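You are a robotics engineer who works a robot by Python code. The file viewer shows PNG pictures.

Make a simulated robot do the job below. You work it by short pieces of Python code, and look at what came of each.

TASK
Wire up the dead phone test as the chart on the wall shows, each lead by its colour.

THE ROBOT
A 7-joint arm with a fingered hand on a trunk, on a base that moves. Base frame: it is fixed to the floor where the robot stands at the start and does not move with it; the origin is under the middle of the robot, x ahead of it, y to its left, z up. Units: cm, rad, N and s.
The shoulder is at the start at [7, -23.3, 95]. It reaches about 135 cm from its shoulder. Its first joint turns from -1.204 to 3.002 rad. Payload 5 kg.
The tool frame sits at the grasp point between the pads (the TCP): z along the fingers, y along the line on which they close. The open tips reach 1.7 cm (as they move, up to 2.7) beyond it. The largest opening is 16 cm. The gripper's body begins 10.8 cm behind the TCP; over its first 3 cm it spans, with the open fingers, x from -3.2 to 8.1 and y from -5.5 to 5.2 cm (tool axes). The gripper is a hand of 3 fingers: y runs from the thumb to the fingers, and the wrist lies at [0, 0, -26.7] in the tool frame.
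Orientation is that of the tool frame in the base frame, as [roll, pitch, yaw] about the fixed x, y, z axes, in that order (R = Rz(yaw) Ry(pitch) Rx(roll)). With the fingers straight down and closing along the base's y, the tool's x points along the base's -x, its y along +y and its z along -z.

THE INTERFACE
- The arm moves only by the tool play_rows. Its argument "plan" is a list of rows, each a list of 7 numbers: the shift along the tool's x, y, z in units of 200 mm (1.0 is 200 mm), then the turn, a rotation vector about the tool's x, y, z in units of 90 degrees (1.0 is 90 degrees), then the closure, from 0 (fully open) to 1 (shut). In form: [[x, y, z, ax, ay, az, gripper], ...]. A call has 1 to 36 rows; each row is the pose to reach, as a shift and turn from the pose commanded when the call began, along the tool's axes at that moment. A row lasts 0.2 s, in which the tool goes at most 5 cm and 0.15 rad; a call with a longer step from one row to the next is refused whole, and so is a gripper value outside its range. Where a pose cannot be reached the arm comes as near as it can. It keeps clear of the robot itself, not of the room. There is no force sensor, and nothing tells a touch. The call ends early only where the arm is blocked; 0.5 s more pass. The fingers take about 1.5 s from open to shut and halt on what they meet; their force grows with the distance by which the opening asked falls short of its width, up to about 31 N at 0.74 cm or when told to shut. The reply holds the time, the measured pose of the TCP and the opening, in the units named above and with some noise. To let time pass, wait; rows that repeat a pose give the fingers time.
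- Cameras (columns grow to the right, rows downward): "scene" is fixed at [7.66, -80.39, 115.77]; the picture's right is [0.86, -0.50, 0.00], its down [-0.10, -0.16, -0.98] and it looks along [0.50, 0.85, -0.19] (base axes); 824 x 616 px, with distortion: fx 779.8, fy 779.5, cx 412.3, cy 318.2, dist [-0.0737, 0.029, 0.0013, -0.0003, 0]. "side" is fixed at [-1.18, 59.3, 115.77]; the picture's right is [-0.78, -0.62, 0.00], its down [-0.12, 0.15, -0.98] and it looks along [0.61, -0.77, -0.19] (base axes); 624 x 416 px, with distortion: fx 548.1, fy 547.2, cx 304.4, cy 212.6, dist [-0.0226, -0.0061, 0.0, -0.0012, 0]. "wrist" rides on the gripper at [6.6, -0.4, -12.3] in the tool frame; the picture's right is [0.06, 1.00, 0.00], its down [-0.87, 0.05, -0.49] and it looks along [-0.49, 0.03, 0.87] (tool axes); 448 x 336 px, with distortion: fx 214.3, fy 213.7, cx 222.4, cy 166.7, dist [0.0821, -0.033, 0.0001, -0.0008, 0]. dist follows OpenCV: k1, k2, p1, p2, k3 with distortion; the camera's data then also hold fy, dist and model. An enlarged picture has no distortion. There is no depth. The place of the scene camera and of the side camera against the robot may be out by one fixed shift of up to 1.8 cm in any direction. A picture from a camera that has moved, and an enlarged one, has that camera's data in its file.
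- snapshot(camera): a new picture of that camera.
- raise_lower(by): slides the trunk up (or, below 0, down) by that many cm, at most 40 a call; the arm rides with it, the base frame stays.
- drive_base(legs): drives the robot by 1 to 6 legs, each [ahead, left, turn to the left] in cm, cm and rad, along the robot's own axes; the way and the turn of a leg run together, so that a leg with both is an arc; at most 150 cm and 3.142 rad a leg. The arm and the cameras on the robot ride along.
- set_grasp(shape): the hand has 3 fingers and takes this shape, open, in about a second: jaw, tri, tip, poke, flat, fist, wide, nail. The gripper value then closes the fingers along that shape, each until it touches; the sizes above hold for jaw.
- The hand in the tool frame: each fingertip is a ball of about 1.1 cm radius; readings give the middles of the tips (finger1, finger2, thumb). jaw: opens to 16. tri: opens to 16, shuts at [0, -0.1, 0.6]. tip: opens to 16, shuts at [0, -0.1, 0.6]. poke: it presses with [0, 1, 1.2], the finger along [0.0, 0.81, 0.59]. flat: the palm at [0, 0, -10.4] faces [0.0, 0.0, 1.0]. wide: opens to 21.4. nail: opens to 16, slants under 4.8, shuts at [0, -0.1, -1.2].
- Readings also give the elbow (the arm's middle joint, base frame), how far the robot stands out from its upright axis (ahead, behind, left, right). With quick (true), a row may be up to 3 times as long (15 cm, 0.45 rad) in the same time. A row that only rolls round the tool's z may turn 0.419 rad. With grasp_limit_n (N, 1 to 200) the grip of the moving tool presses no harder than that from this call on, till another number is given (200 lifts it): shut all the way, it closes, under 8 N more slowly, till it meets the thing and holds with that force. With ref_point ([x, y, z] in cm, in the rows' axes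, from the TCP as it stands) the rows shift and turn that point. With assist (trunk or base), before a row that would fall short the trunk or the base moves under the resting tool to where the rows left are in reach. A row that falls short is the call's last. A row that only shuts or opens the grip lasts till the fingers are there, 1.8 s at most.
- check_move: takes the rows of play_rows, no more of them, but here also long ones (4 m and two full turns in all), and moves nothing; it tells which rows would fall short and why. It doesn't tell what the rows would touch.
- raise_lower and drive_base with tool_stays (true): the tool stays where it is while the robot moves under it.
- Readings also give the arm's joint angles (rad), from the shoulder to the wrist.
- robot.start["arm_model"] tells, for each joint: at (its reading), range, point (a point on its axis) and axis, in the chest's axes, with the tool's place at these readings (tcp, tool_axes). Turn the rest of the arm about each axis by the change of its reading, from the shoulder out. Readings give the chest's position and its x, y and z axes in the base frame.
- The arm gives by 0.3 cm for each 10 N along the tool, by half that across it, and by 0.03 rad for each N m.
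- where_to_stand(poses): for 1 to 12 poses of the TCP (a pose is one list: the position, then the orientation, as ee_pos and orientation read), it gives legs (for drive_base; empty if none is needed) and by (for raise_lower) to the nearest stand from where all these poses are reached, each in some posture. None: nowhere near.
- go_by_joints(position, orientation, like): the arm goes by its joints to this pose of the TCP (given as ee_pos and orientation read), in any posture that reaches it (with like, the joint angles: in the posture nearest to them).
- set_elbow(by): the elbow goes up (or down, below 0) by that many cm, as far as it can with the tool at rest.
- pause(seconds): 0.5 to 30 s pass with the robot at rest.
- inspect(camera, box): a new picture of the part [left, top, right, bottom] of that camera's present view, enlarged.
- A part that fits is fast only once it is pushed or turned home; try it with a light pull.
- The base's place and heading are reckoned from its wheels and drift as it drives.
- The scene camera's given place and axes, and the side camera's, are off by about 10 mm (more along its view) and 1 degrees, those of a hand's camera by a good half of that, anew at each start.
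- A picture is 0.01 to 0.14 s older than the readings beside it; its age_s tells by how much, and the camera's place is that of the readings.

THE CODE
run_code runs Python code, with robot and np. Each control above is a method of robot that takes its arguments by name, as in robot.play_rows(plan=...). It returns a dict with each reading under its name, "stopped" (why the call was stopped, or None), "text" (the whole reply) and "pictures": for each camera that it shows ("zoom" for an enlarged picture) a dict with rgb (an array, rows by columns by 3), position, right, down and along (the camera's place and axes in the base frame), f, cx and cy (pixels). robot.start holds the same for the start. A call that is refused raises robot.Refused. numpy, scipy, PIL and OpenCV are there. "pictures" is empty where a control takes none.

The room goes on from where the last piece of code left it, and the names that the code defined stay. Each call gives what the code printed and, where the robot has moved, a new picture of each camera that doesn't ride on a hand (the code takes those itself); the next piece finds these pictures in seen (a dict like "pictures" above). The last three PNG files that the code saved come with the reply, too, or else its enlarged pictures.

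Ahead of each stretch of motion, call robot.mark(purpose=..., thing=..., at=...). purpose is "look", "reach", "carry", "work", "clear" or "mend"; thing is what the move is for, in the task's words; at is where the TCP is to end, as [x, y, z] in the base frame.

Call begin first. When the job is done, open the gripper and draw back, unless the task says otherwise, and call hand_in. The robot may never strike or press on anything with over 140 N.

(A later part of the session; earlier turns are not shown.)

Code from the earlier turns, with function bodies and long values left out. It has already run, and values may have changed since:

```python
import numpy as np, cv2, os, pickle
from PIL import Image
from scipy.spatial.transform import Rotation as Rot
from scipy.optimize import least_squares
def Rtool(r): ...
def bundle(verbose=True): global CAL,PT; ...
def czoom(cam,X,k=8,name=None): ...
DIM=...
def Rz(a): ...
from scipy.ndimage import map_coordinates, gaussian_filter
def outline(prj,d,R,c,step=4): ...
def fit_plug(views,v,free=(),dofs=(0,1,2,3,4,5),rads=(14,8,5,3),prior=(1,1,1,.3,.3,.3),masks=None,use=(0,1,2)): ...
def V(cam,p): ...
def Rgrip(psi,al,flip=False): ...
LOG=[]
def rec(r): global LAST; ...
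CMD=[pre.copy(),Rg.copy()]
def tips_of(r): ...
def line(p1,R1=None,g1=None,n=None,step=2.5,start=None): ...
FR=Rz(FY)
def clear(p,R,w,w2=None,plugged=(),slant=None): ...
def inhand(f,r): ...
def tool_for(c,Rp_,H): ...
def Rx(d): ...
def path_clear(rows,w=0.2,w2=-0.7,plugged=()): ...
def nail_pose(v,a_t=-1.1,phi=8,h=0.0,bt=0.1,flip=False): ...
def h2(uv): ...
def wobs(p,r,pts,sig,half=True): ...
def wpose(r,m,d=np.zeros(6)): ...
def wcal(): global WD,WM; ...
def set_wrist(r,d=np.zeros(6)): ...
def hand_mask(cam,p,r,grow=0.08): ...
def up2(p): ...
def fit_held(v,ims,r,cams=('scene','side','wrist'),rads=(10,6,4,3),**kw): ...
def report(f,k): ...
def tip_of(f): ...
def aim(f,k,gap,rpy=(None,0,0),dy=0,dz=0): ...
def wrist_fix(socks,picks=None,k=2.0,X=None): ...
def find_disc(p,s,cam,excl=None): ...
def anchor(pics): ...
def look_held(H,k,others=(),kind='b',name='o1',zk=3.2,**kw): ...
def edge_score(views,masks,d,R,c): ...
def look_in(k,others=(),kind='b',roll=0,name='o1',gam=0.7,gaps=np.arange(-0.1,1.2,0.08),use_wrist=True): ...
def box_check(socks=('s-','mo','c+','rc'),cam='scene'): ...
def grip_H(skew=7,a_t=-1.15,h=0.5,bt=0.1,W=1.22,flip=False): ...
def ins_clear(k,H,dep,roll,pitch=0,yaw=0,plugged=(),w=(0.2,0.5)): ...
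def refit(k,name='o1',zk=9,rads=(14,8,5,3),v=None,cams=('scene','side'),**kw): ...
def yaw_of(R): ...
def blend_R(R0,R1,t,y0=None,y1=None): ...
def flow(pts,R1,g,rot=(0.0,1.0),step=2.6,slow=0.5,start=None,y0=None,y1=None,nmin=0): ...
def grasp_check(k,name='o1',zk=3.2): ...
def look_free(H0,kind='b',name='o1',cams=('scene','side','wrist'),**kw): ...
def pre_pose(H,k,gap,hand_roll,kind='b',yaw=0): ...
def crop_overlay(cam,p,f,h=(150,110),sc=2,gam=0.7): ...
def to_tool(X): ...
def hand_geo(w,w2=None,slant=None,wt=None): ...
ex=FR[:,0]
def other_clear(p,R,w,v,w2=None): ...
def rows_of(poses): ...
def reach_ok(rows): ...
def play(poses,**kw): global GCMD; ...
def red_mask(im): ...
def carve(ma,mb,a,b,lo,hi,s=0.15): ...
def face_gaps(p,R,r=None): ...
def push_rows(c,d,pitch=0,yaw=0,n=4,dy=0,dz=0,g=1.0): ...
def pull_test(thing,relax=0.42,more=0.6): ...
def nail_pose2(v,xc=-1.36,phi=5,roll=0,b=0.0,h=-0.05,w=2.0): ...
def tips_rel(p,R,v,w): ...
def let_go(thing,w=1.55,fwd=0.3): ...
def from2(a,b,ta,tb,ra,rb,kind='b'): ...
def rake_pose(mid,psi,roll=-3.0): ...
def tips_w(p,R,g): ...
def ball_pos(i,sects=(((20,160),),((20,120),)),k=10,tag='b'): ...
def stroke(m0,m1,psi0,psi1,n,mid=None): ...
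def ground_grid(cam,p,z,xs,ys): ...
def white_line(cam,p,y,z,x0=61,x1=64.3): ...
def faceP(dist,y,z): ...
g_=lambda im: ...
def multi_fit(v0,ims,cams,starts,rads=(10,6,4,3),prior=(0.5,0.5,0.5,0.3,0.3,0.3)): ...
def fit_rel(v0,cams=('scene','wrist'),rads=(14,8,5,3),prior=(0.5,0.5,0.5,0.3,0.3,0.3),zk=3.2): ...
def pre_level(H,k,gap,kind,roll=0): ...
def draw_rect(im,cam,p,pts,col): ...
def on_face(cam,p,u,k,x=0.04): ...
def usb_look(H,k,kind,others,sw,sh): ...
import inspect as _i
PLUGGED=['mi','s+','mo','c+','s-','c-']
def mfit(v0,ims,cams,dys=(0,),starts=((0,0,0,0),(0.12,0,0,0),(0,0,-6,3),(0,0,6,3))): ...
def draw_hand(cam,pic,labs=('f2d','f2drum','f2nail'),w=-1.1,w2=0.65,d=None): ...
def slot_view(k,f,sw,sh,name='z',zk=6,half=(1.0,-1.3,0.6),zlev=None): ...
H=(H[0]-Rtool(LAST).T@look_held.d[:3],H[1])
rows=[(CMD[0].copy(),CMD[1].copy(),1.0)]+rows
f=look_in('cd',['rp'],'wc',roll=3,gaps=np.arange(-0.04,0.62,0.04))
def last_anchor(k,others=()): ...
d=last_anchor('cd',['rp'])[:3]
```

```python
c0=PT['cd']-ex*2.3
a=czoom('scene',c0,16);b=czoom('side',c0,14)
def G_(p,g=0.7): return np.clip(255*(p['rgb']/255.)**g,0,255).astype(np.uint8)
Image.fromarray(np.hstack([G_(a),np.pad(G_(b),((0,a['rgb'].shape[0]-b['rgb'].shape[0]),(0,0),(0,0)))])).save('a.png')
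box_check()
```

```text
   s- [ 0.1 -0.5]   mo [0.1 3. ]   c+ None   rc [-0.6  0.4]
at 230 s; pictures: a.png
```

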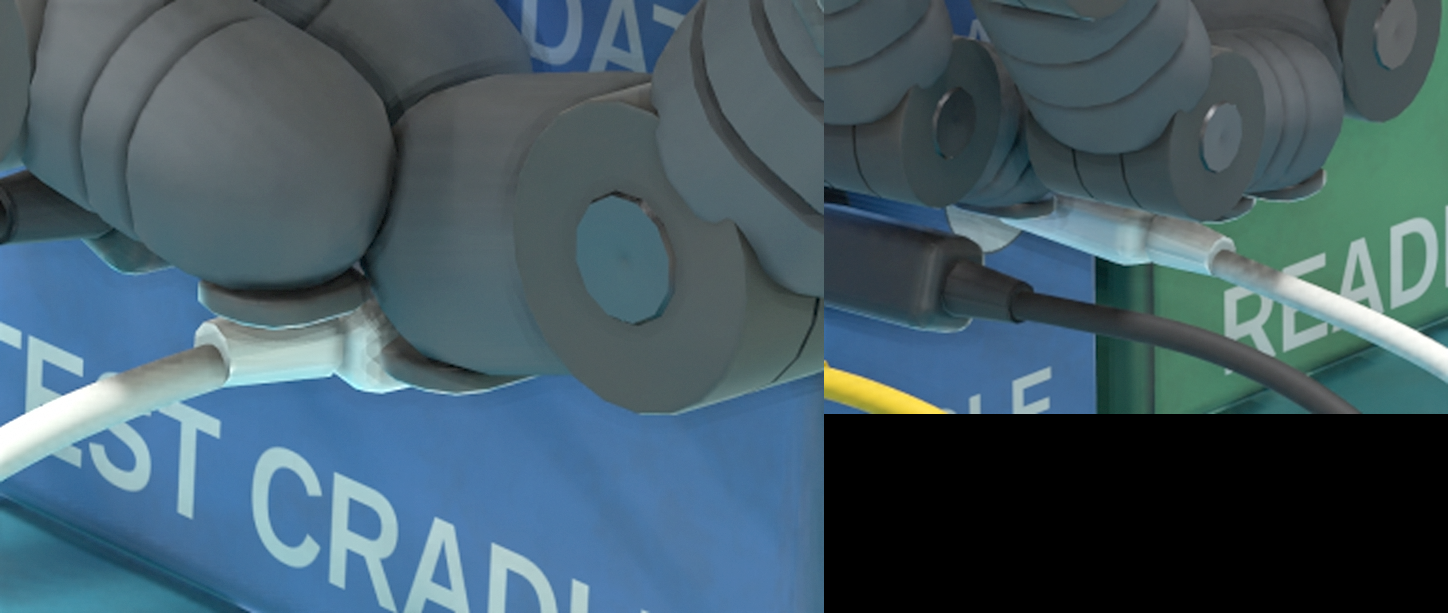

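```python
rows=push_rows(tip_of(f),0.22,n=3,dy=-0.14,dz=0.0)
robot.mark(purpose='work',thing='white lead, small plug into cradle DATA',at=rows[-1][0].tolist())
r=play(rows,grasp_limit_n=28)
set_wrist(LAST)
im=slot_view('cd',f,0.96,0.36)
c0=PT['cd']-ex*2.0
a=czoom('scene',c0,14);b=czoom('side',c0,12);wz=up2(czoom('wrist',PT['cd']-ex*1.0,3.6))
Image.fromarray(np.hstack([G_(a),np.pad(G_(b),((0,a['rgb'].shape[0]-b['rgb'].shape[0]),(0,0),(0,0)))])).save('a.png');Image.fromarray(G_(wz)).save('w.png')
```

```text
t 230.6 stopped None pos [62.24, -11.36, 86.42] ori [3.073, 0.023, -3.005] w 0.0
  tips [[1.47, 0.03, -1.56], [-1.51, 1.34, -1.02], [0.05, -1.2, -1.1]] 
  q [1.414, 0.572, -2.032, 1.895, -1.012, -0.288, 1.122] elbow [55.1, -50.97, 142.7] trunk [-91.0, 3.0] base [0.36, -0.04, -0.003]
  err [-0.093  0.115 -0.112] rot err [-0.001 -0.008  0.001]
at 231 s; pictures: scene, side, z.png, a.png, w.png
```

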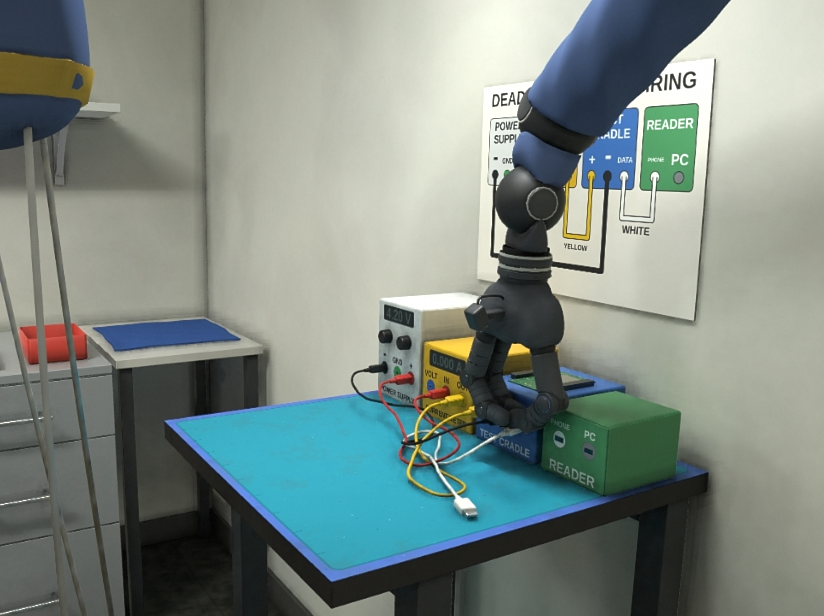

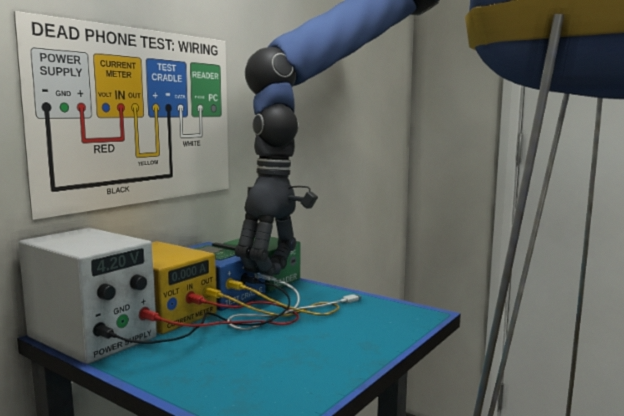

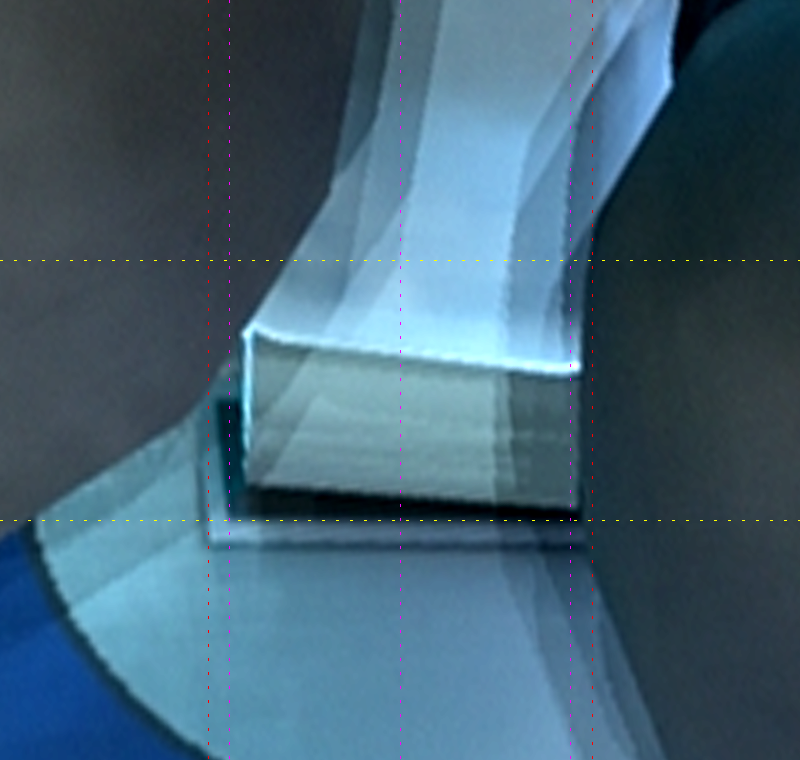

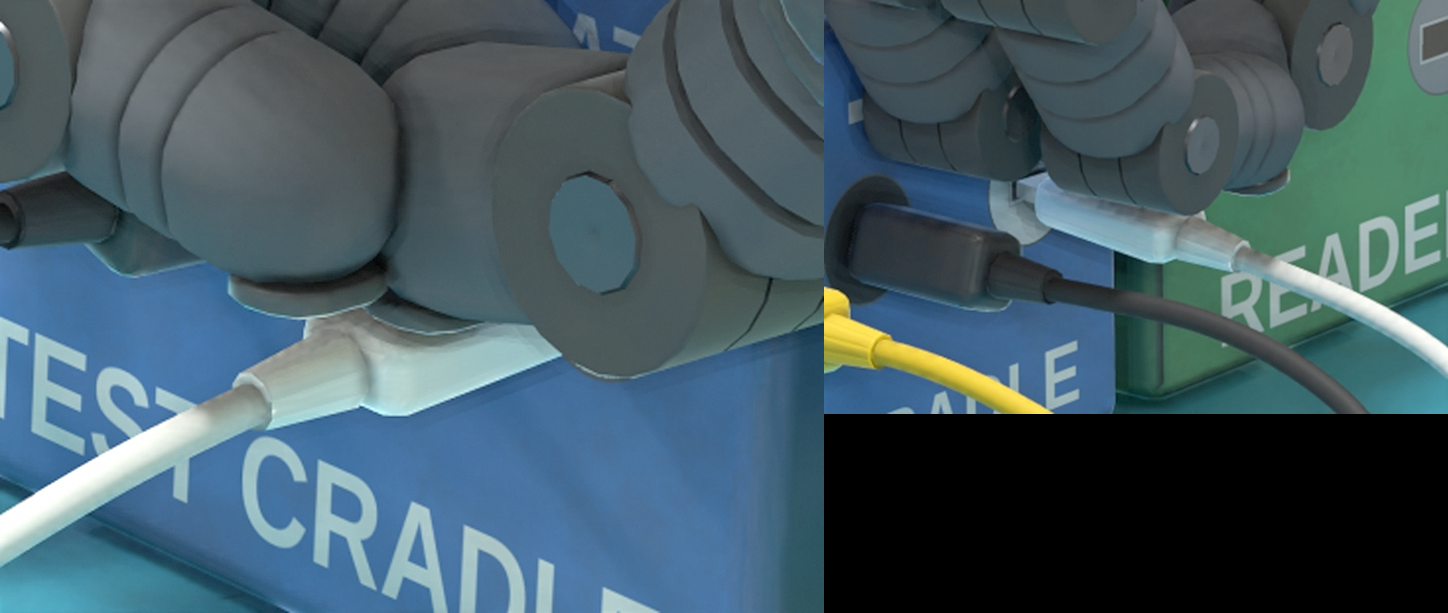

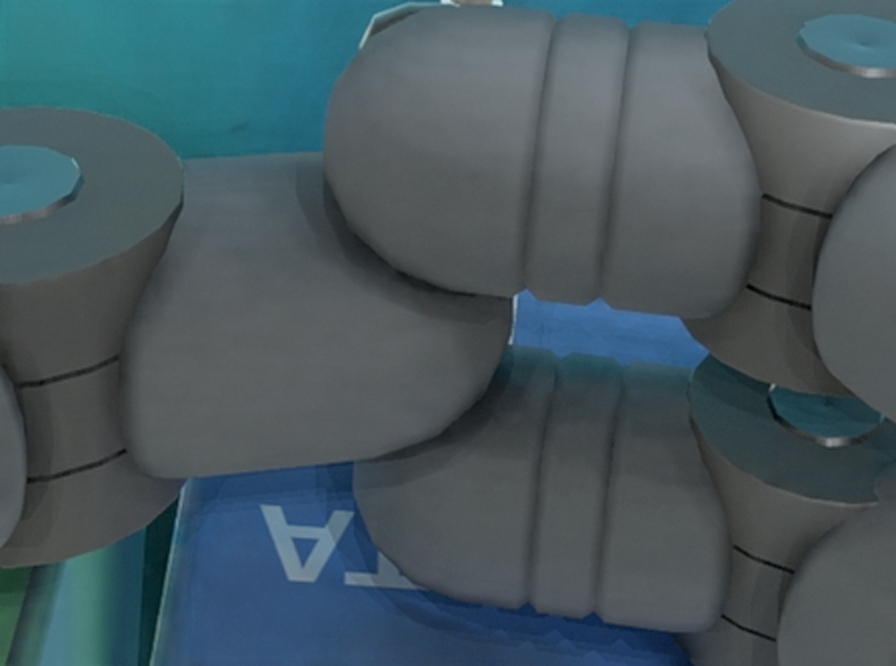

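```python
r=robot.snapshot(camera='wrist');print({k:r[k] for k in r if k not in('pictures','text')})
if 'fingertips' in r: rec(r)
set_wrist(LAST)
def hang_fit(k,kind,cams=('scene','side'),gaps=np.arange(0.0,0.6,0.08),pits=(0,-4,-8,-12,-16),yaws=(-4,0,4),rolls=(0,5),name='o1',zk=12,masks=True):
    d_=DIM[kind];c0=PT[k]-ex*2.0-np.array([0,0,0.2]);ims=[czoom(c,c0,zk) if c!='wrist' else up2(czoom(c,c0,3.6)) for c in cams]
    views=[V(c,p) for c,p in zip(cams,ims)];ms=[]
    for cam,p in zip(cams,ims):
        m=hand_mask(cam,p,LAST);dm=np.linalg.norm(c0-CAL[cam][1])+1.0;ms.append(lambda q,m=m,dm=dm:m(q,dm))
    edge_score.imgs=[gaussian_filter(np.sqrt(im.astype(float))*16,(0.8,0.8,0)) for _,im in views];best=[]
    for g in gaps:
        for pit in pits:
            for yw in yaws:
                for ro in rolls:
                    R=FR@Rot.from_euler('xyz',np.radians([ro,pit,yw])).as_matrix();c=PT[k]-R[:,0]*(g+d_['L']/2)
                    best.append((edge_score(views,ms,d_,R,c),g,pit,yw,ro,R,c))
    best.sort(key=lambda t:-t[0]);print('  best starts',[tuple(round(float(x),2) for x in b[:5]) for b in best[:4]])
    f=fit_plug(views,dict(c=best[0][6],R=best[0][5],kind=kind),rads=(6,4,3),masks=ms,use=(0,2),prior=(0.3,0.1,0.1,0.08,0.06,0.05))
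    rel=(f['c']-PT[k])@FR;ax=FR.T@f['R'][:,0];s=-rel[0]/ax[0];f['gap']=s-d_['L']/2
    print('  gap %.2f'%f['gap'],'axis meets face at',(rel+s*ax).round(2),'centre',rel,'rpy',np.degrees(Rot.from_matrix(FR.T@f['R']).as_euler('xyz')),round(f['med'],2))
    out=[]
    for prj,im in views:
        im=np.clip(255*(im/255.)**0.75,0,255).astype(np.uint8)
        for q,n in outline(prj,d_,f['R'],f['c'],9)[::2]:
            for u in q: cv2.circle(im,tuple(np.round(u*16).astype(int)),14,(255,0,255),-1,cv2.LINE_AA,4)
        out.append(im)
    h=max(o.shape[0] for o in out);Image.fromarray(np.hstack([np.pad(o,((0,h-o.shape[0]),(0,0),(0,0))) for o in out[:2]])).save(name+'.png')
    if len(out)>2: Image.fromarray(out[2]).save(name+'w.png')
    return f
f=hang_fit('cd','wc')
print(((tips_of(LAST)-f['c'])@f['R']).round(2))
```

```text
{'stopped': None, 'taken': ''}
  best starts [(12.81, 0.24, -8.0, 4.0, 0.0), (12.51, 0.32, -8.0, 4.0, 0.0), (12.48, 0.16, -8.0, 4.0, 0.0), (12.04, 0.08, -8.0, 4.0, 0.0)]
  gap 0.39 axis meets face at [ 0.   -0.05  0.01] centre [-1.675 -0.136 -0.217] rpy [-1.895 -7.646  2.83 ] 0.45
[[-1.89 -0.17  1.91]
 [ 0.95  1.34  1.19]
 [-0.48 -1.27  1.17]]
at 233 s; pictures: o1.png
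```

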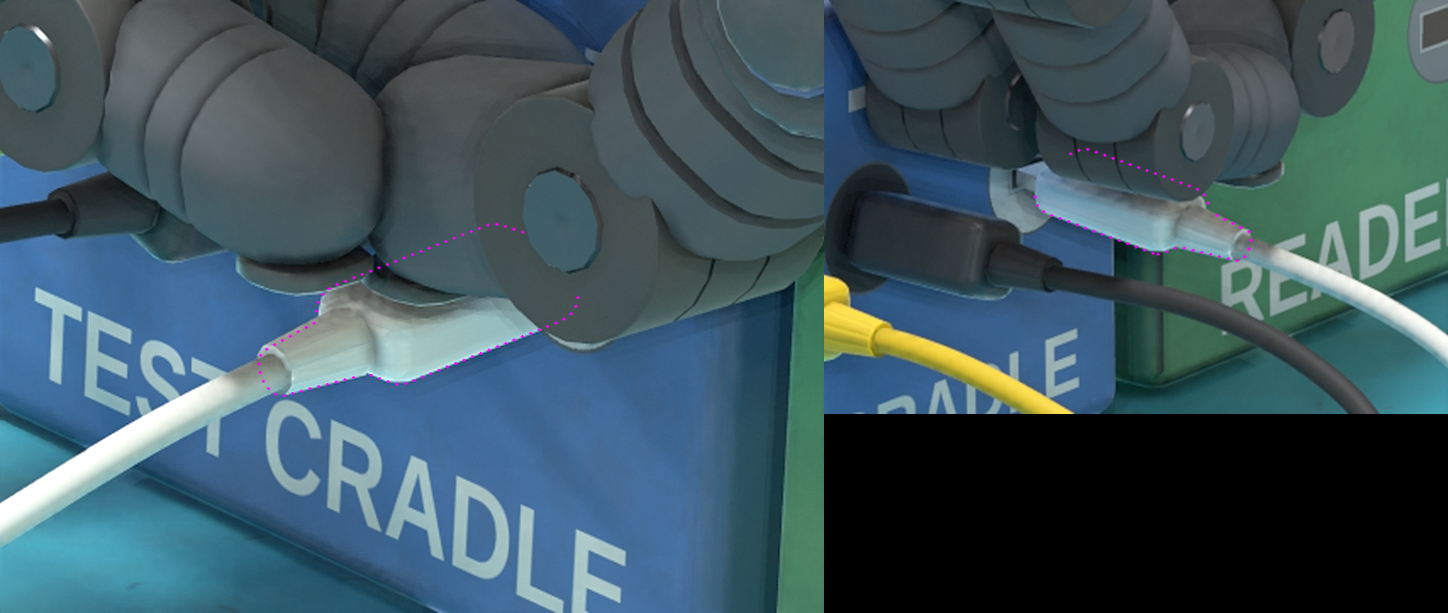

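```python
print(robot.start['fingertips'],robot.start.get('shape'))
for i,l in enumerate(LOG[:40]): print(i,l['clock'],l['shape'],l['ee_pos'],l['gripper_width'],l['fingertips'])
print(robot.start.keys())
print(robot.start['text'][:3000])
```

```text
[[1.54, 8.97, 0.65], [-1.5, 8.95, 0.72], [-0.01, -9.18, 0.48]] jaw
0 0.9 tip [59.22, -36.31, 110.73] 16.0 [[1.54, 8.97, 0.65], [-1.5, 8.95, 0.72], [-0.01, -9.18, 0.48]]
1 6.2 tip [59.34, -36.28, 150.64] 16.0 [[1.54, 8.97, 0.65], [-1.5, 8.95, 0.72], [-0.01, -9.18, 0.48]]
2 16.2 tip [46.22, 4.2, 96.62] 16.01 [[1.51, 9.01, 0.68], [-1.52, 8.99, 0.59], [-0.01, -9.18, 0.48]]
3 18.5 tip [46.17, 4.43, 88.1] 5.04 [[1.54, 2.92, 0.61], [-1.48, 2.96, 0.58], [0.04, -4.42, 0.5]]
4 19.4 tip [46.15, 4.42, 88.12] 2.31 [[1.5, 1.84, 0.48], [-1.53, 1.77, 0.48], [-0.09, -2.0, 0.36]]
5 22.6 tip [46.15, 4.31, 87.94] 2.49 [[1.43, 2.36, 0.63], [-1.5, 2.31, 0.57], [-0.04, -2.42, 0.49]]
6 23.4 jaw [46.14, 4.25, 88.05] 15.96 [[1.5, 8.8, 0.66], [-1.52, 8.79, 0.73], [-0.05, -8.95, 0.59]]
7 26.4 jaw [46.8, 3.49, 87.08] 1.8 [[1.55, 1.61, 0.52], [-1.62, 1.54, 0.55], [-0.03, -1.89, 0.32]]
8 28.0 jaw [46.71, 3.62, 84.59] 1.82 [[1.53, 1.96, 0.6], [-1.48, 2.06, 0.63], [-0.02, -2.11, 0.5]]
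9 28.9 jaw [46.97, 3.51, 84.43] 1.82 [[1.53, 1.96, 0.6], [-1.48, 2.06, 0.63], [-0.02, -2.11, 0.5]]
10 30.0 jaw [46.95, 3.48, 84.41] 0.27 [[1.51, 1.48, 0.69], [-1.5, 0.9, 0.62], [-0.04, -1.19, 0.42]]
11 31.0 jaw [47.18, 3.6, 84.13] 0.06 [[1.51, 1.48, 0.69], [-1.48, 0.71, 0.43], [0.03, -1.06, 0.38]]
12 32.2 jaw [47.02, 3.73, 86.89] 0.09 [[1.4, 1.35, 0.62], [-1.48, 0.71, 0.43], [0.07, -1.18, 0.54]]
13 37.1 jaw [59.47, 4.39, 87.82] 0.03 [[1.54, 0.67, 0.37], [-1.48, 0.71, 0.43], [0.04, -0.98, 0.4]]
14 40.1 jaw [57.21, 6.18, 89.32] 0.03 [[1.54, 0.54, 0.48], [-1.46, 0.57, 0.39], [0.01, -0.56, 0.26]]
15 41.0 nail [57.21, 6.22, 89.35] 15.97 [[1.48, 8.23, 0.91], [-1.56, 8.75, 0.76], [0.1, -8.74, 0.66]]
16 43.9 nail [57.21, 6.22, 89.34] 2.36 [[1.55, 2.08, -1.16], [-1.53, 2.09, -1.2], [0.02, -2.39, -1.48]]
17 45.4 nail [58.83, 5.34, 86.83] 2.3 [[1.55, 2.16, -1.17], [-1.62, 2.25, -1.26], [0.11, -2.36, -1.26]]
18 47.5 nail [56.98, 4.89, 87.32] 2.3 [[1.55, 2.16, -1.17], [-1.62, 2.25, -1.26], [0.11, -2.36, -1.26]]
19 51.3 nail [57.05, 4.94, 87.26] 2.3 [[1.55, 2.16, -1.17], [-1.62, 2.25, -1.26], [0.11, -2.36, -1.26]]
20 54.1 nail [59.7, 5.77, 82.52] 1.95 [[1.43, 2.09, -1.14], [-1.54, 2.08, -1.19], [0.01, -2.19, -1.24]]
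21 55.0 nail [59.75, 5.8, 81.98] 1.95 [[1.43, 2.09, -1.14], [-1.54, 2.08, -1.19], [0.01, -2.19, -1.24]]
22 56.1 nail [59.75, 5.81, 81.98] 0.51 [[1.45, 1.17, -1.04], [-1.59, 1.42, -1.12], [-0.06, -1.6, -1.4]]
23 58.2 nail [59.63, 4.95, 85.91] 0.52 [[1.45, 1.17, -1.04], [-1.59, 1.42, -1.12], [0.04, -1.63, -1.28]]
24 59.4 nail [60.08, 5.18, 85.78] 0.52 [[1.45, 1.17, -1.04], [-1.59, 1.42, -1.12], [0.04, -1.63, -1.28]]
25 60.7 nail [60.79, 5.01, 85.79] 0.51 [[1.45, 1.17, -1.04], [-1.59, 1.42, -1.12], [0.04, -1.63, -1.28]]
26 61.5 nail [61.15, 5.02, 85.81] 0.51 [[1.45, 1.17, -1.04], [-1.59, 1.42, -1.12], [0.04, -1.63, -1.28]]
27 62.2 nail [61.57, 5.07, 85.81] 0.51 [[1.58, 1.03, -1.12], [-1.59, 1.42, -1.12], [0.04, -1.63, -1.28]]
28 63.4 nail [61.74, 5.05, 85.88] 1.6 [[1.49, 1.84, -1.18], [-1.44, 1.93, -1.15], [-0.05, -1.98, -1.26]]
29 64.3 nail [60.77, 4.94, 85.57] 1.54 [[1.49, 1.84, -1.18], [-1.44, 1.93, -1.15], [-0.06, -1.87, -1.29]]
30 65.2 nail [60.76, 4.96, 85.56] 0.51 [[1.48, 0.94, -1.08], [-1.48, 1.45, -1.06], [-0.07, -1.8, -1.3]]
31 66.5 nail [60.86, 5.11, 85.49] 0.2 [[1.5, 0.71, -1.14], [-1.48, 1.15, -1.21], [-0.02, -1.56, -1.31]]
32 67.5 nail [61.27, 5.22, 85.47] 0.24 [[1.5, 0.71, -1.14], [-1.48, 1.15, -1.21], [-0.02, -1.56, -1.31]]
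33 68.5 nail [61.39, 5.25, 85.57] 0.24 [[1.5, 0.71, -1.14], [-1.48, 1.15, -1.21], [-0.02, -1.56, -1.31]]
34 70.1 nail [61.16, 5.26, 85.71] 0.22 [[1.5, 0.71, -1.14], [-1.48, 1.28, -1.09], [0.01, -1.72, -1.27]]
35 71.1 nail [61.1, 5.42, 85.72] 1.82 [[1.39, 2.06, -1.09], [-1.53, 2.01, -1.04], [-0.01, -2.24, -1.31]]
36 76.9 nail [43.5, 0.52, 82.02] 1.83 [[1.39, 2.06, -1.09], [-1.53, 2.01, -1.04], [-0.01, -2.24, -1.31]]
37 78.2 nail [43.86, 0.32, 82.01] 0.49 [[1.52, 0.8, -1.15], [-1.47, 1.45, -1.19], [0.03, -1.86, -1.26]]
38 79.2 nail [43.65, 0.3, 83.98] 0.31 [[1.52, 0.75, -1.08], [-1.47, 1.45, -1.19], [0.01, -1.57, -1.38]]
39 84.1 nail [58.92, 14.39, 85.88] 0.31 [[1.41, 0.71, -1.27], [-1.47, 1.45, -1.19], [0.01, -1.57, -1.38]]
dict_keys(['stopped', 'text', 'clock', 'ee_pos', 'orientation', 'gripper_width', 'shape', 'fingertips', 'joint angles', 'elbow', 'trunk travel left (down, up)', 'robot x, y, heading', 'stands out', 'chest position', 'chest axes', 'pictures', 'arm_model'])
clock: 0.0
ee_pos: [59.19, -36.31, 110.71]
orientation: [3.137, 0.004, 3.141]
gripper_width: 16.0
shape: jaw
fingertips: [[1.54, 8.97, 0.65], [-1.5, 8.95, 0.72], [-0.01, -9.18, 0.48]]
joint angles: [-0.155, 2.564, 0.562, 1.824, -1.461, 0.995, 0.7]
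elbow: [17.53, -52.08, 141.88]
trunk travel left (down, up): [-34.0, 60.0]
robot x, y, heading: [0.36, -0.04, -0.003]
stands out: [65.4, 28.0, 28.0, 62.9]
chest position: [0.29, -0.42, 94.8]
chest axes: [[1.0, 0.0, -0.0026], [0.0, 1.0, 0.0041], [0.0026, -0.0041, 1.0]]
at 233 s; pictures: none, as the robot has not moved
```

```python
def nail_pts(w):
    return np.array([-1.5,0.37+w/2,0.05]),np.array([0,-0.42-w/2,-0.03])
def shoulder_pose(f,yaw=8,roll=13,pitch=-5,a_t=-2.2,dzf=0.0,rr=0.33):
    """front nail on the plug's side, thumb nail on the strain relief behind the shoulder"""
    W=DIM[f['kind']]['W'];R=FR@Rz(np.radians(yaw))@Rot.from_euler('y',np.radians(pitch)).as_matrix()@Rx(roll)@Rgrip(0,0)
    e=Rot.from_matrix(FR.T@f['R']).as_euler('xyz');Rp=FR@Rot.from_euler('xyz',[0,e[1],e[2]]).as_matrix()
    def res(x):
        nf,nt=nail_pts(x[3]);A=(R@nf+x[:3]-f['c'])@Rp;B=(R@nt+x[:3]-f['c'])@Rp
        return [A[1]-W/2,B[1]+rr,B[0]-a_t,(A[2]+B[2])/2-dzf]
    x=least_squares(res,np.r_[f['c'],0.3]).x;nf,nt=nail_pts(x[3])
    print('  w',round(x[3],2),'front nail',((R@nf+x[:3]-f['c'])@Rp).round(2),'thumb nail',((R@nt+x[:3]-f['c'])@Rp).round(2))
    return x[:3],R,x[3]
ps,Rs,wc_=shoulder_pose(f)
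print((ps-PT['cd'])@FR,np.degrees(Rot.from_matrix(Rs).as_euler('xyz')),clear(ps,Rs,1.1,1.1,PLUGGED),clear(ps,Rs,-0.3,wc_,PLUGGED))
G11=1-1.15/16
pa=ps+np.array([0,0,0.95])
rows=[(CMD[0]+np.array([-0.1,0,0.4]),CMD[1],1.0)]
rows+=line(pa,Rs,G11,n=3,start=(rows[0][0],CMD[1],G11))
print(path_clear(rows,1.15,1.15,PLUGGED))
robot.mark(purpose='mend',thing='white lead, small plug',at=pa.tolist())
r=play(rows,grasp_limit_n=5)
set_wrist(LAST);d=last_anchor('cd',['rp'])[:3]
f=hang_fit('cd','wc',cams=('scene','side','wrist'),gaps=np.arange(0.2,0.6,0.08))
```

```text
w 0.07 front nail [-0.78  0.66  0.03] thumb nail [-2.2  -0.33 -0.03]
[-3.902 -0.126 -0.465] [ 167.      5.   -169.89] {'plug c-': (0.33, 'f2d')} {'plug c-': (0.46, 'f2d')}
({'cradle': (-0.01, 'f2d'), 'reader': (0.57, 'tdrum'), 'plug c-': (0.56, 'f2d')}, np.float64(0.6470904285734648), np.float64(0.0727733838273142))
t 234.5 stopped None pos [60.72, -11.29, 86.9] ori [2.917, 0.089, -2.963] w 0.97
  tips [[1.52, 1.57, -1.2], [-1.54, 1.62, -1.03], [-0.01, -1.79, -1.32]] 
  q [1.372, 0.693, -2.016, 1.96, -0.84, -0.307, 0.944] elbow [51.22, -56.35, 141.73] trunk [-91.0, 3.0] base [0.36, -0.04, -0.003]
  err [ 0.073  0.13  -0.104] rot err [-0.002 -0.002  0.002]
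  wrist anchored on 1 by [ 0.027 -0.164 -0.034 -0.     0.    -0.   ] cost 2.3
  best starts [(11.19, 0.36, -8.0, 4.0, 0.0), (10.79, 0.36, -8.0, 4.0, 5.0), (10.42, 0.28, -8.0, 4.0, 0.0), (10.34, 0.44, -8.0, 4.0, 0.0)]
  gap 0.41 axis meets face at [ 0.   -0.03 -0.04] centre [-1.692 -0.127 -0.243] rpy [ 4.004 -6.935  3.118] 0.54
at 235 s; pictures: scene, side, o1.png, o1w.png
```

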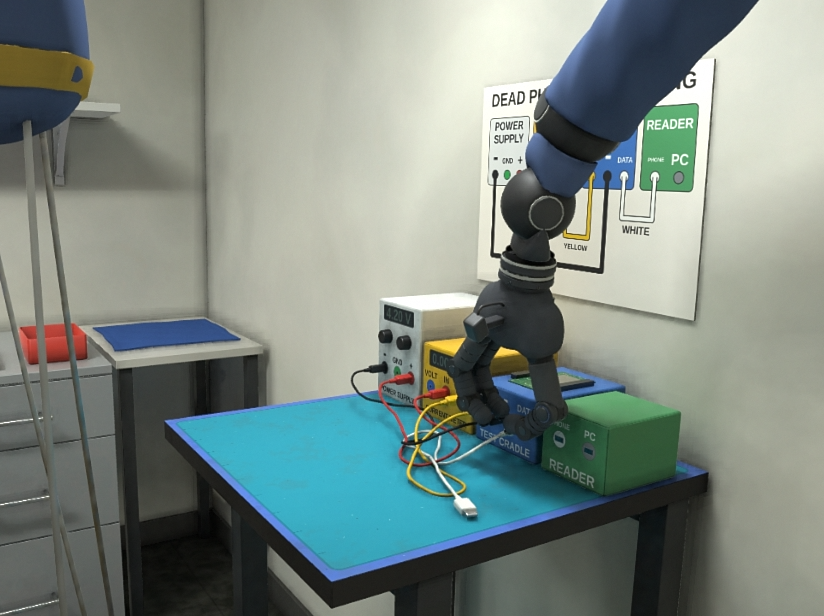

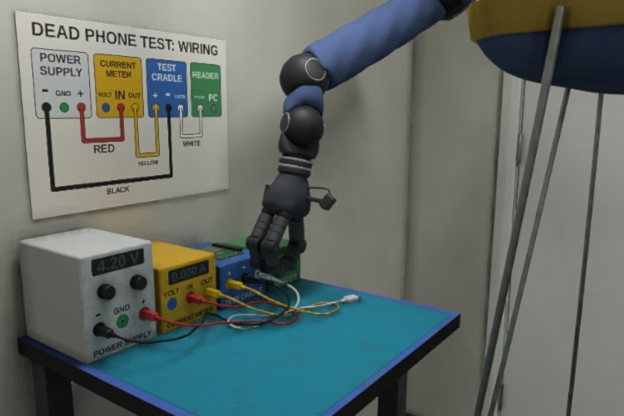

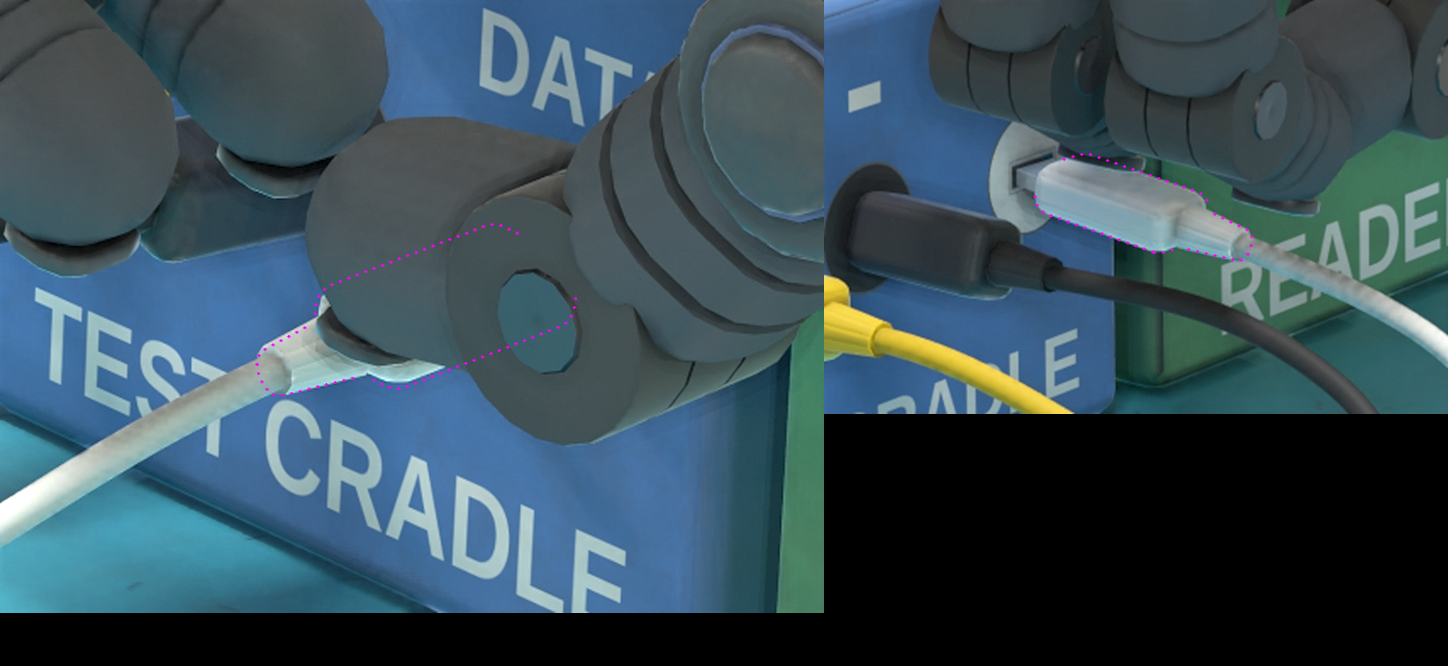

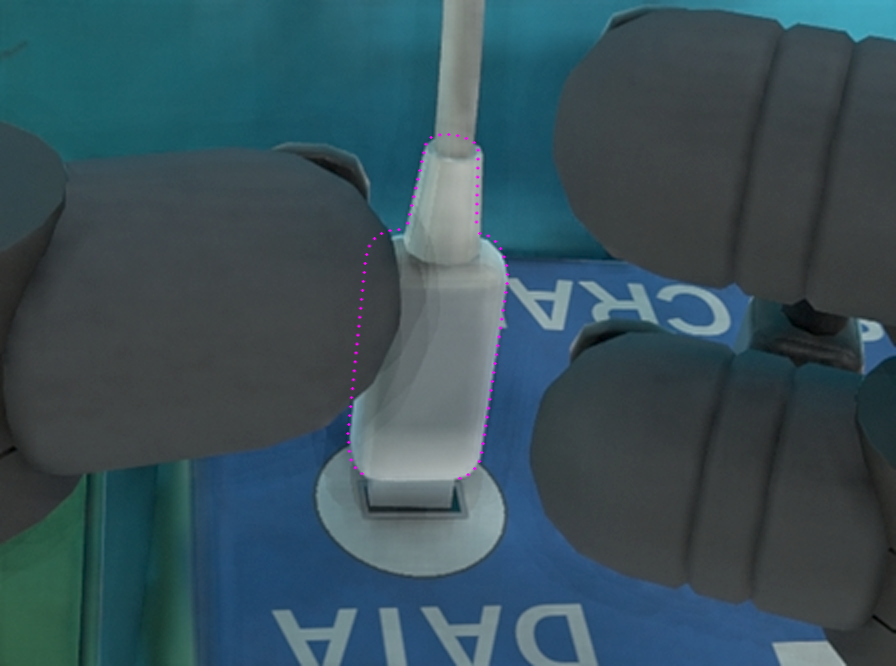

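```python
ps,Rs,wc_=shoulder_pose(f)
off=np.array(LAST['ee_pos'])+d-CMD[0];print(off)
p=ps-off*np.array([0.8,0.5,0.9])
robot.mark(purpose='reach',thing='white lead, small plug',at=p.tolist())
r=play(line(p,Rs,n=3),grasp_limit_n=5)
set_wrist(LAST);d=last_anchor('cd',['rp'])[:3]
f=hang_fit('cd','wc',cams=('scene','side','wrist'),gaps=np.arange(0.3,0.55,0.06),pits=(-4,-7,-10),yaws=(0,3,6),rolls=(0,4))
def nails_rel(f,d):
    T=np.array(LAST['fingertips'],float);N=T+np.array([[0,-0.73,1.17],[0,-0.73,1.17],[0,0.78,1.25]]);X=N@Rtool(LAST).T+np.array(LAST['ee_pos'])+d
    e=Rot.from_matrix(FR.T@f['R']).as_euler('xyz');Rp=FR@Rot.from_euler('xyz',[0,e[1],e[2]]).as_matrix()
    print('  nail edges in plug frame (rear, front, thumb)',((X-f['c'])@Rp).round(2).tolist())
nails_rel(f,d);print(clear(np.array(LAST['ee_pos'])+d,Rtool(LAST),1.0,1.0,PLUGGED))
```

```text
w 0.08 front nail [-0.78  0.66  0.04] thumb nail [-2.2  -0.33 -0.04]
[ 0.1   -0.034 -0.138]
t 235.4 stopped None pos [60.58, -11.26, 86.04] ori [2.917, 0.089, -2.963] w 0.97
  tips [[1.52, 1.57, -1.2], [-1.54, 1.62, -1.03], [-0.01, -1.79, -1.32]] 
  q [1.36, 0.691, -2.018, 1.951, -0.829, -0.312, 0.934] elbow [50.82, -56.8, 141.26] trunk [-91.0, 3.0] base [0.36, -0.04, -0.003]
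  err [ 0.03   0.143 -0.131] rot err [-0.002 -0.002  0.002]
  wrist anchored on 1 by [ 0.122 -0.156  0.076  0.    -0.    -0.   ] cost 3.59
  best starts [(9.59, 0.36, -7.0, 3.0, 0.0), (9.45, 0.42, -10.0, 3.0, 4.0), (9.4, 0.42, -7.0, 3.0, 0.0), (9.4, 0.36, -7.0, 3.0, 4.0)]
  gap 0.41 axis meets face at [ 0.   -0.02 -0.08] centre [-1.694 -0.114 -0.271] rpy [11.079 -6.302  3.274] 0.53
  nail edges in plug frame (rear, front, thumb) [[-3.73, 0.79, 0.36], [-0.69, 1.14, 0.14], [-2.06, -0.88, -0.06]]
{'plug c-': (0.37, 'f2d')}
at 235 s; pictures: scene, side, o1.png, o1w.png
```

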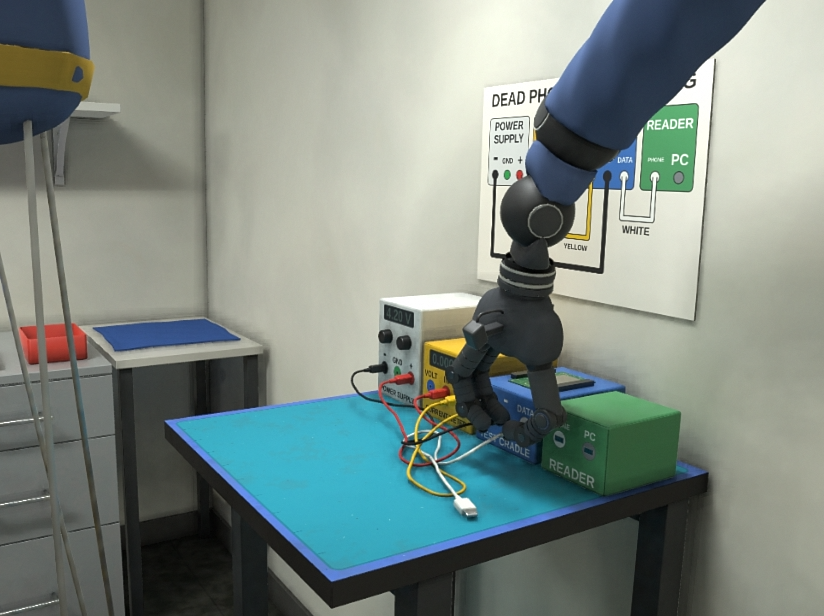

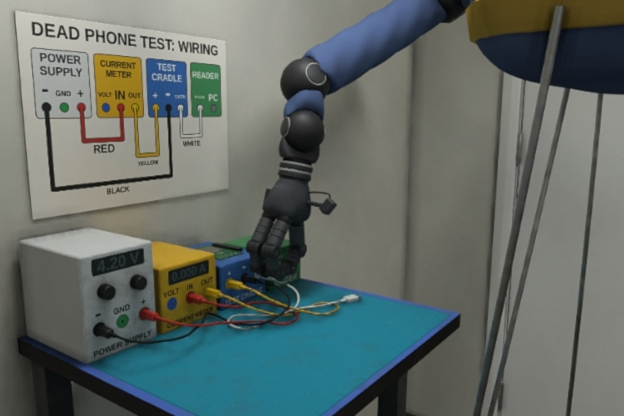

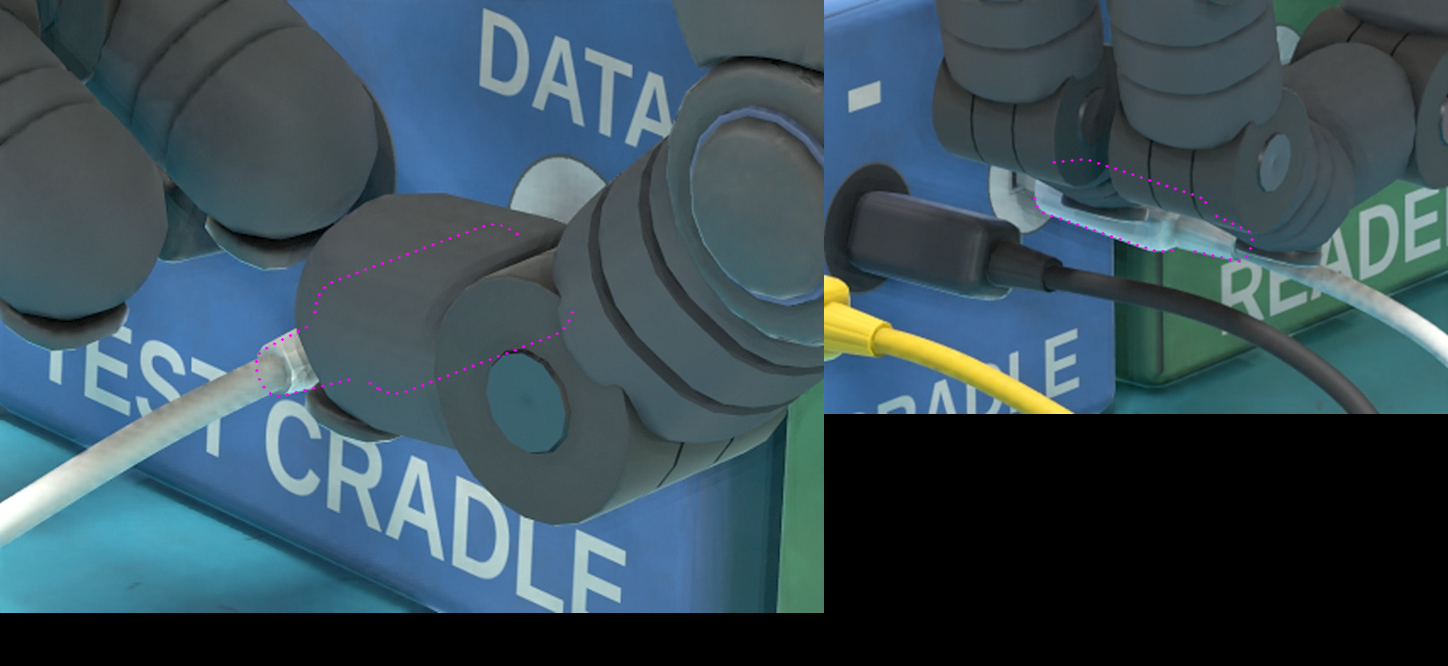

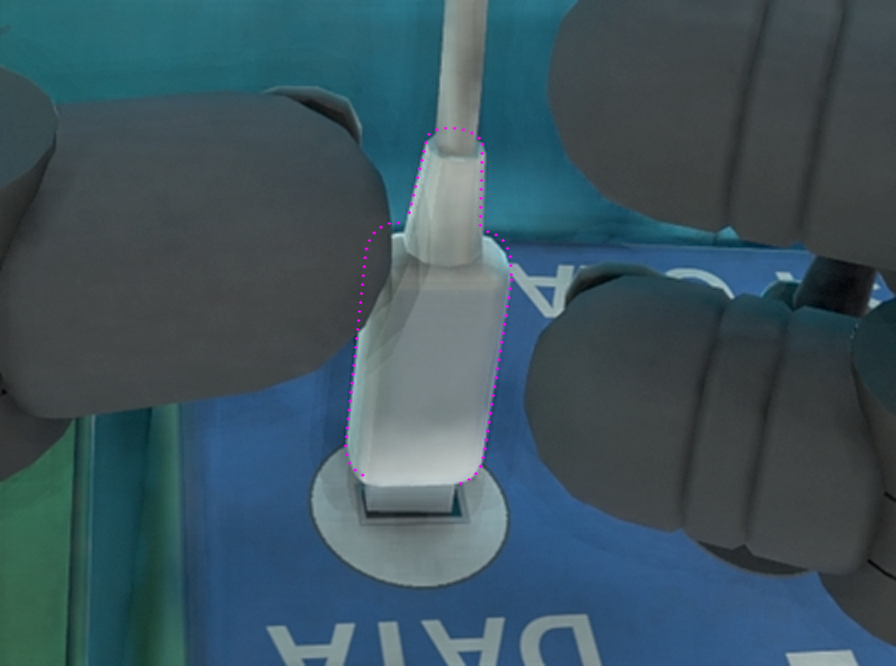

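```python
def nail_rings(d,r=None,par=(0.7,0.55,-0.18,1.17,0.8,0.6,0.2,1.25),tilt=0.0):
    r=r or LAST;T=np.array(r['fingertips'],float);out=[];an=np.linspace(0,2*np.pi,28,endpoint=False)
    for i in range(3):
        ax,ay,oy,oz=par[:4] if i<2 else par[4:];sg=1 if i<2 else -1
        P=T[i]+np.c_[ax*np.cos(an),oy+ay*np.sin(an),oz-sg*tilt*ay*np.sin(an)]
        out.append(P@Rtool(r).T+np.array(r['ee_pos'])+d)
    return out
def nail_overlay(c0,d,name='a',zk=12,**kw):
    set_wrist(LAST,np.r_[d,0,0,0]);ims=[]
    for cam in('scene','side','wrist'):
        p=czoom(cam,c0,zk) if cam!='wrist' else up2(czoom(cam,c0,3.6));prj,_=V(cam,p);im=G_(p)
        for P in nail_rings(d,**kw):
            for u in prj(P): cv2.circle(im,tuple(np.round(u*16).astype(int)),14,(255,255,0),-1,cv2.LINE_AA,4)
        ims.append(im)
    Image.fromarray(np.hstack([ims[0],np.pad(ims[1],((0,ims[0].shape[0]-ims[1].shape[0]),(0,0),(0,0)))])).save(name+'.png');Image.fromarray(ims[2]).save(name+'w.png')
nail_overlay(PT['cd']-ex*3.2-np.array([0,0,0.3]),d)
```

```text
at 235 s; pictures: a.png, aw.png
```

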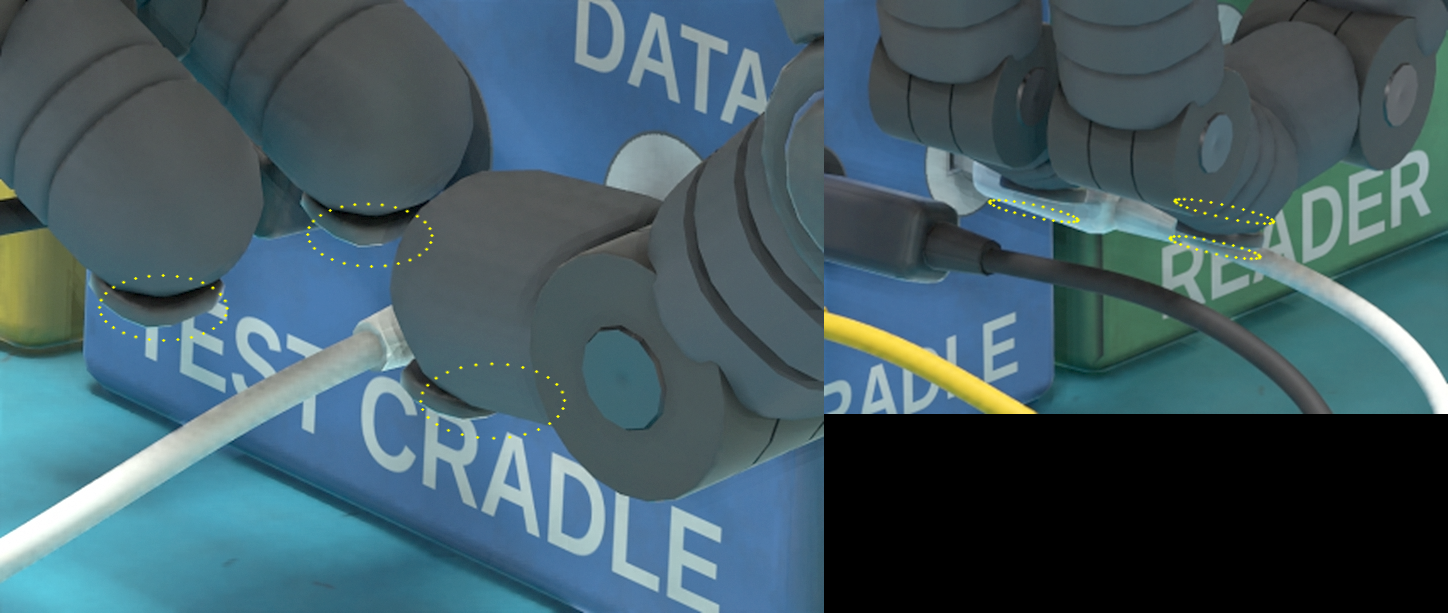

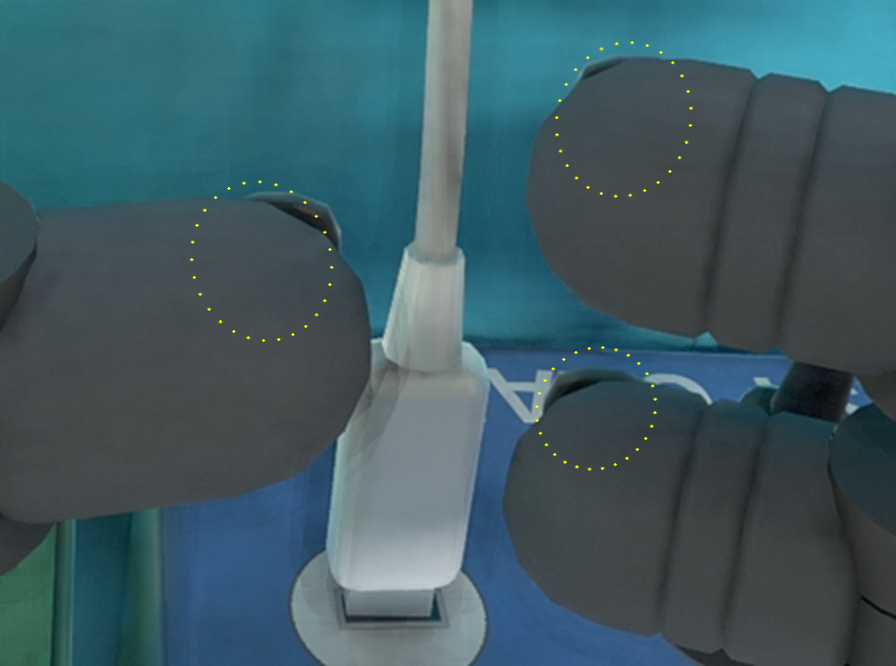

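```python
def nails_rel(f,d):
    T=np.array(LAST['fingertips'],float);N=T+np.array([[0,-0.75,0.99],[0,-0.75,0.99],[0,0.9,1.08]]);X=N@Rtool(LAST).T+np.array(LAST['ee_pos'])+d
    e=Rot.from_matrix(FR.T@f['R']).as_euler('xyz');Rp=FR@Rot.from_euler('xyz',[0,e[1],e[2]]).as_matrix()
    print('  nail edges in plug frame (rear, front, thumb)',((X-f['c'])@Rp).round(2).tolist(),'balls',((tips_of(LAST)+d-f['c'])@Rp).round(2).tolist())
NP=(0.62,0.55,-0.2,0.99,0.7,0.65,0.25,1.08)
p=CMD[0]+FR@np.array([0.0,0.05,-0.2])
robot.mark(purpose='reach',thing='white lead, small plug',at=p.tolist())
r=play(line(p,n=2)+[(p,CMD[1],1.0)],grasp_limit_n=5)
set_wrist(LAST);d=last_anchor('cd',['rp'])[:3]
f=hang_fit('cd','wc',cams=('scene','side','wrist'),gaps=np.arange(0.2,0.55,0.06),pits=(-4,-7,-10),yaws=(-3,0,3,6),rolls=(0,4))
nails_rel(f,d);print(clear(np.array(LAST['ee_pos'])+d,Rtool(LAST),-0.3,0.3,PLUGGED))
```

```text
t 236.9 stopped None pos [60.45, -11.32, 85.8] ori [2.915, 0.089, -2.963] w 0.17
  tips [[1.44, 0.91, -1.26], [-1.6, 1.23, -1.22], [-0.06, -1.42, -1.4]] 
  q [1.354, 0.691, -2.018, 1.948, -0.826, -0.316, 0.93] elbow [51.16, -56.52, 140.62] trunk [-91.0, 3.0] base [0.36, -0.04, -0.003]
  err [-0.098  0.033 -0.171] rot err [ 0.    -0.002  0.002]
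  wrist anchored on 1 by [ 0.034  0.002  0.041  0.    -0.     0.   ] cost 0.23
  best starts [(10.71, 0.44, -7.0, 3.0, 0.0), (10.26, 0.44, -7.0, 3.0, 4.0), (10.23, 0.38, -7.0, 3.0, 0.0), (10.16, 0.38, -10.0, 3.0, 0.0)]
  gap 0.42 axis meets face at [ 0.   -0.03 -0.06] centre [-1.701 -0.107 -0.271] rpy [ 6.778 -7.093  2.481] 0.4
  nail edges in plug frame (rear, front, thumb) [[-3.82, 0.14, 0.24], [-0.82, 0.76, 0.17], [-2.26, -0.38, 0.07]] balls [[-3.83, 0.64, 1.37], [-0.83, 1.25, 1.31], [-2.12, -1.5, 0.91]]
{'plug c-': (0.27, 'f2d')}
at 237 s; pictures: scene, side, o1.png, o1w.png
```

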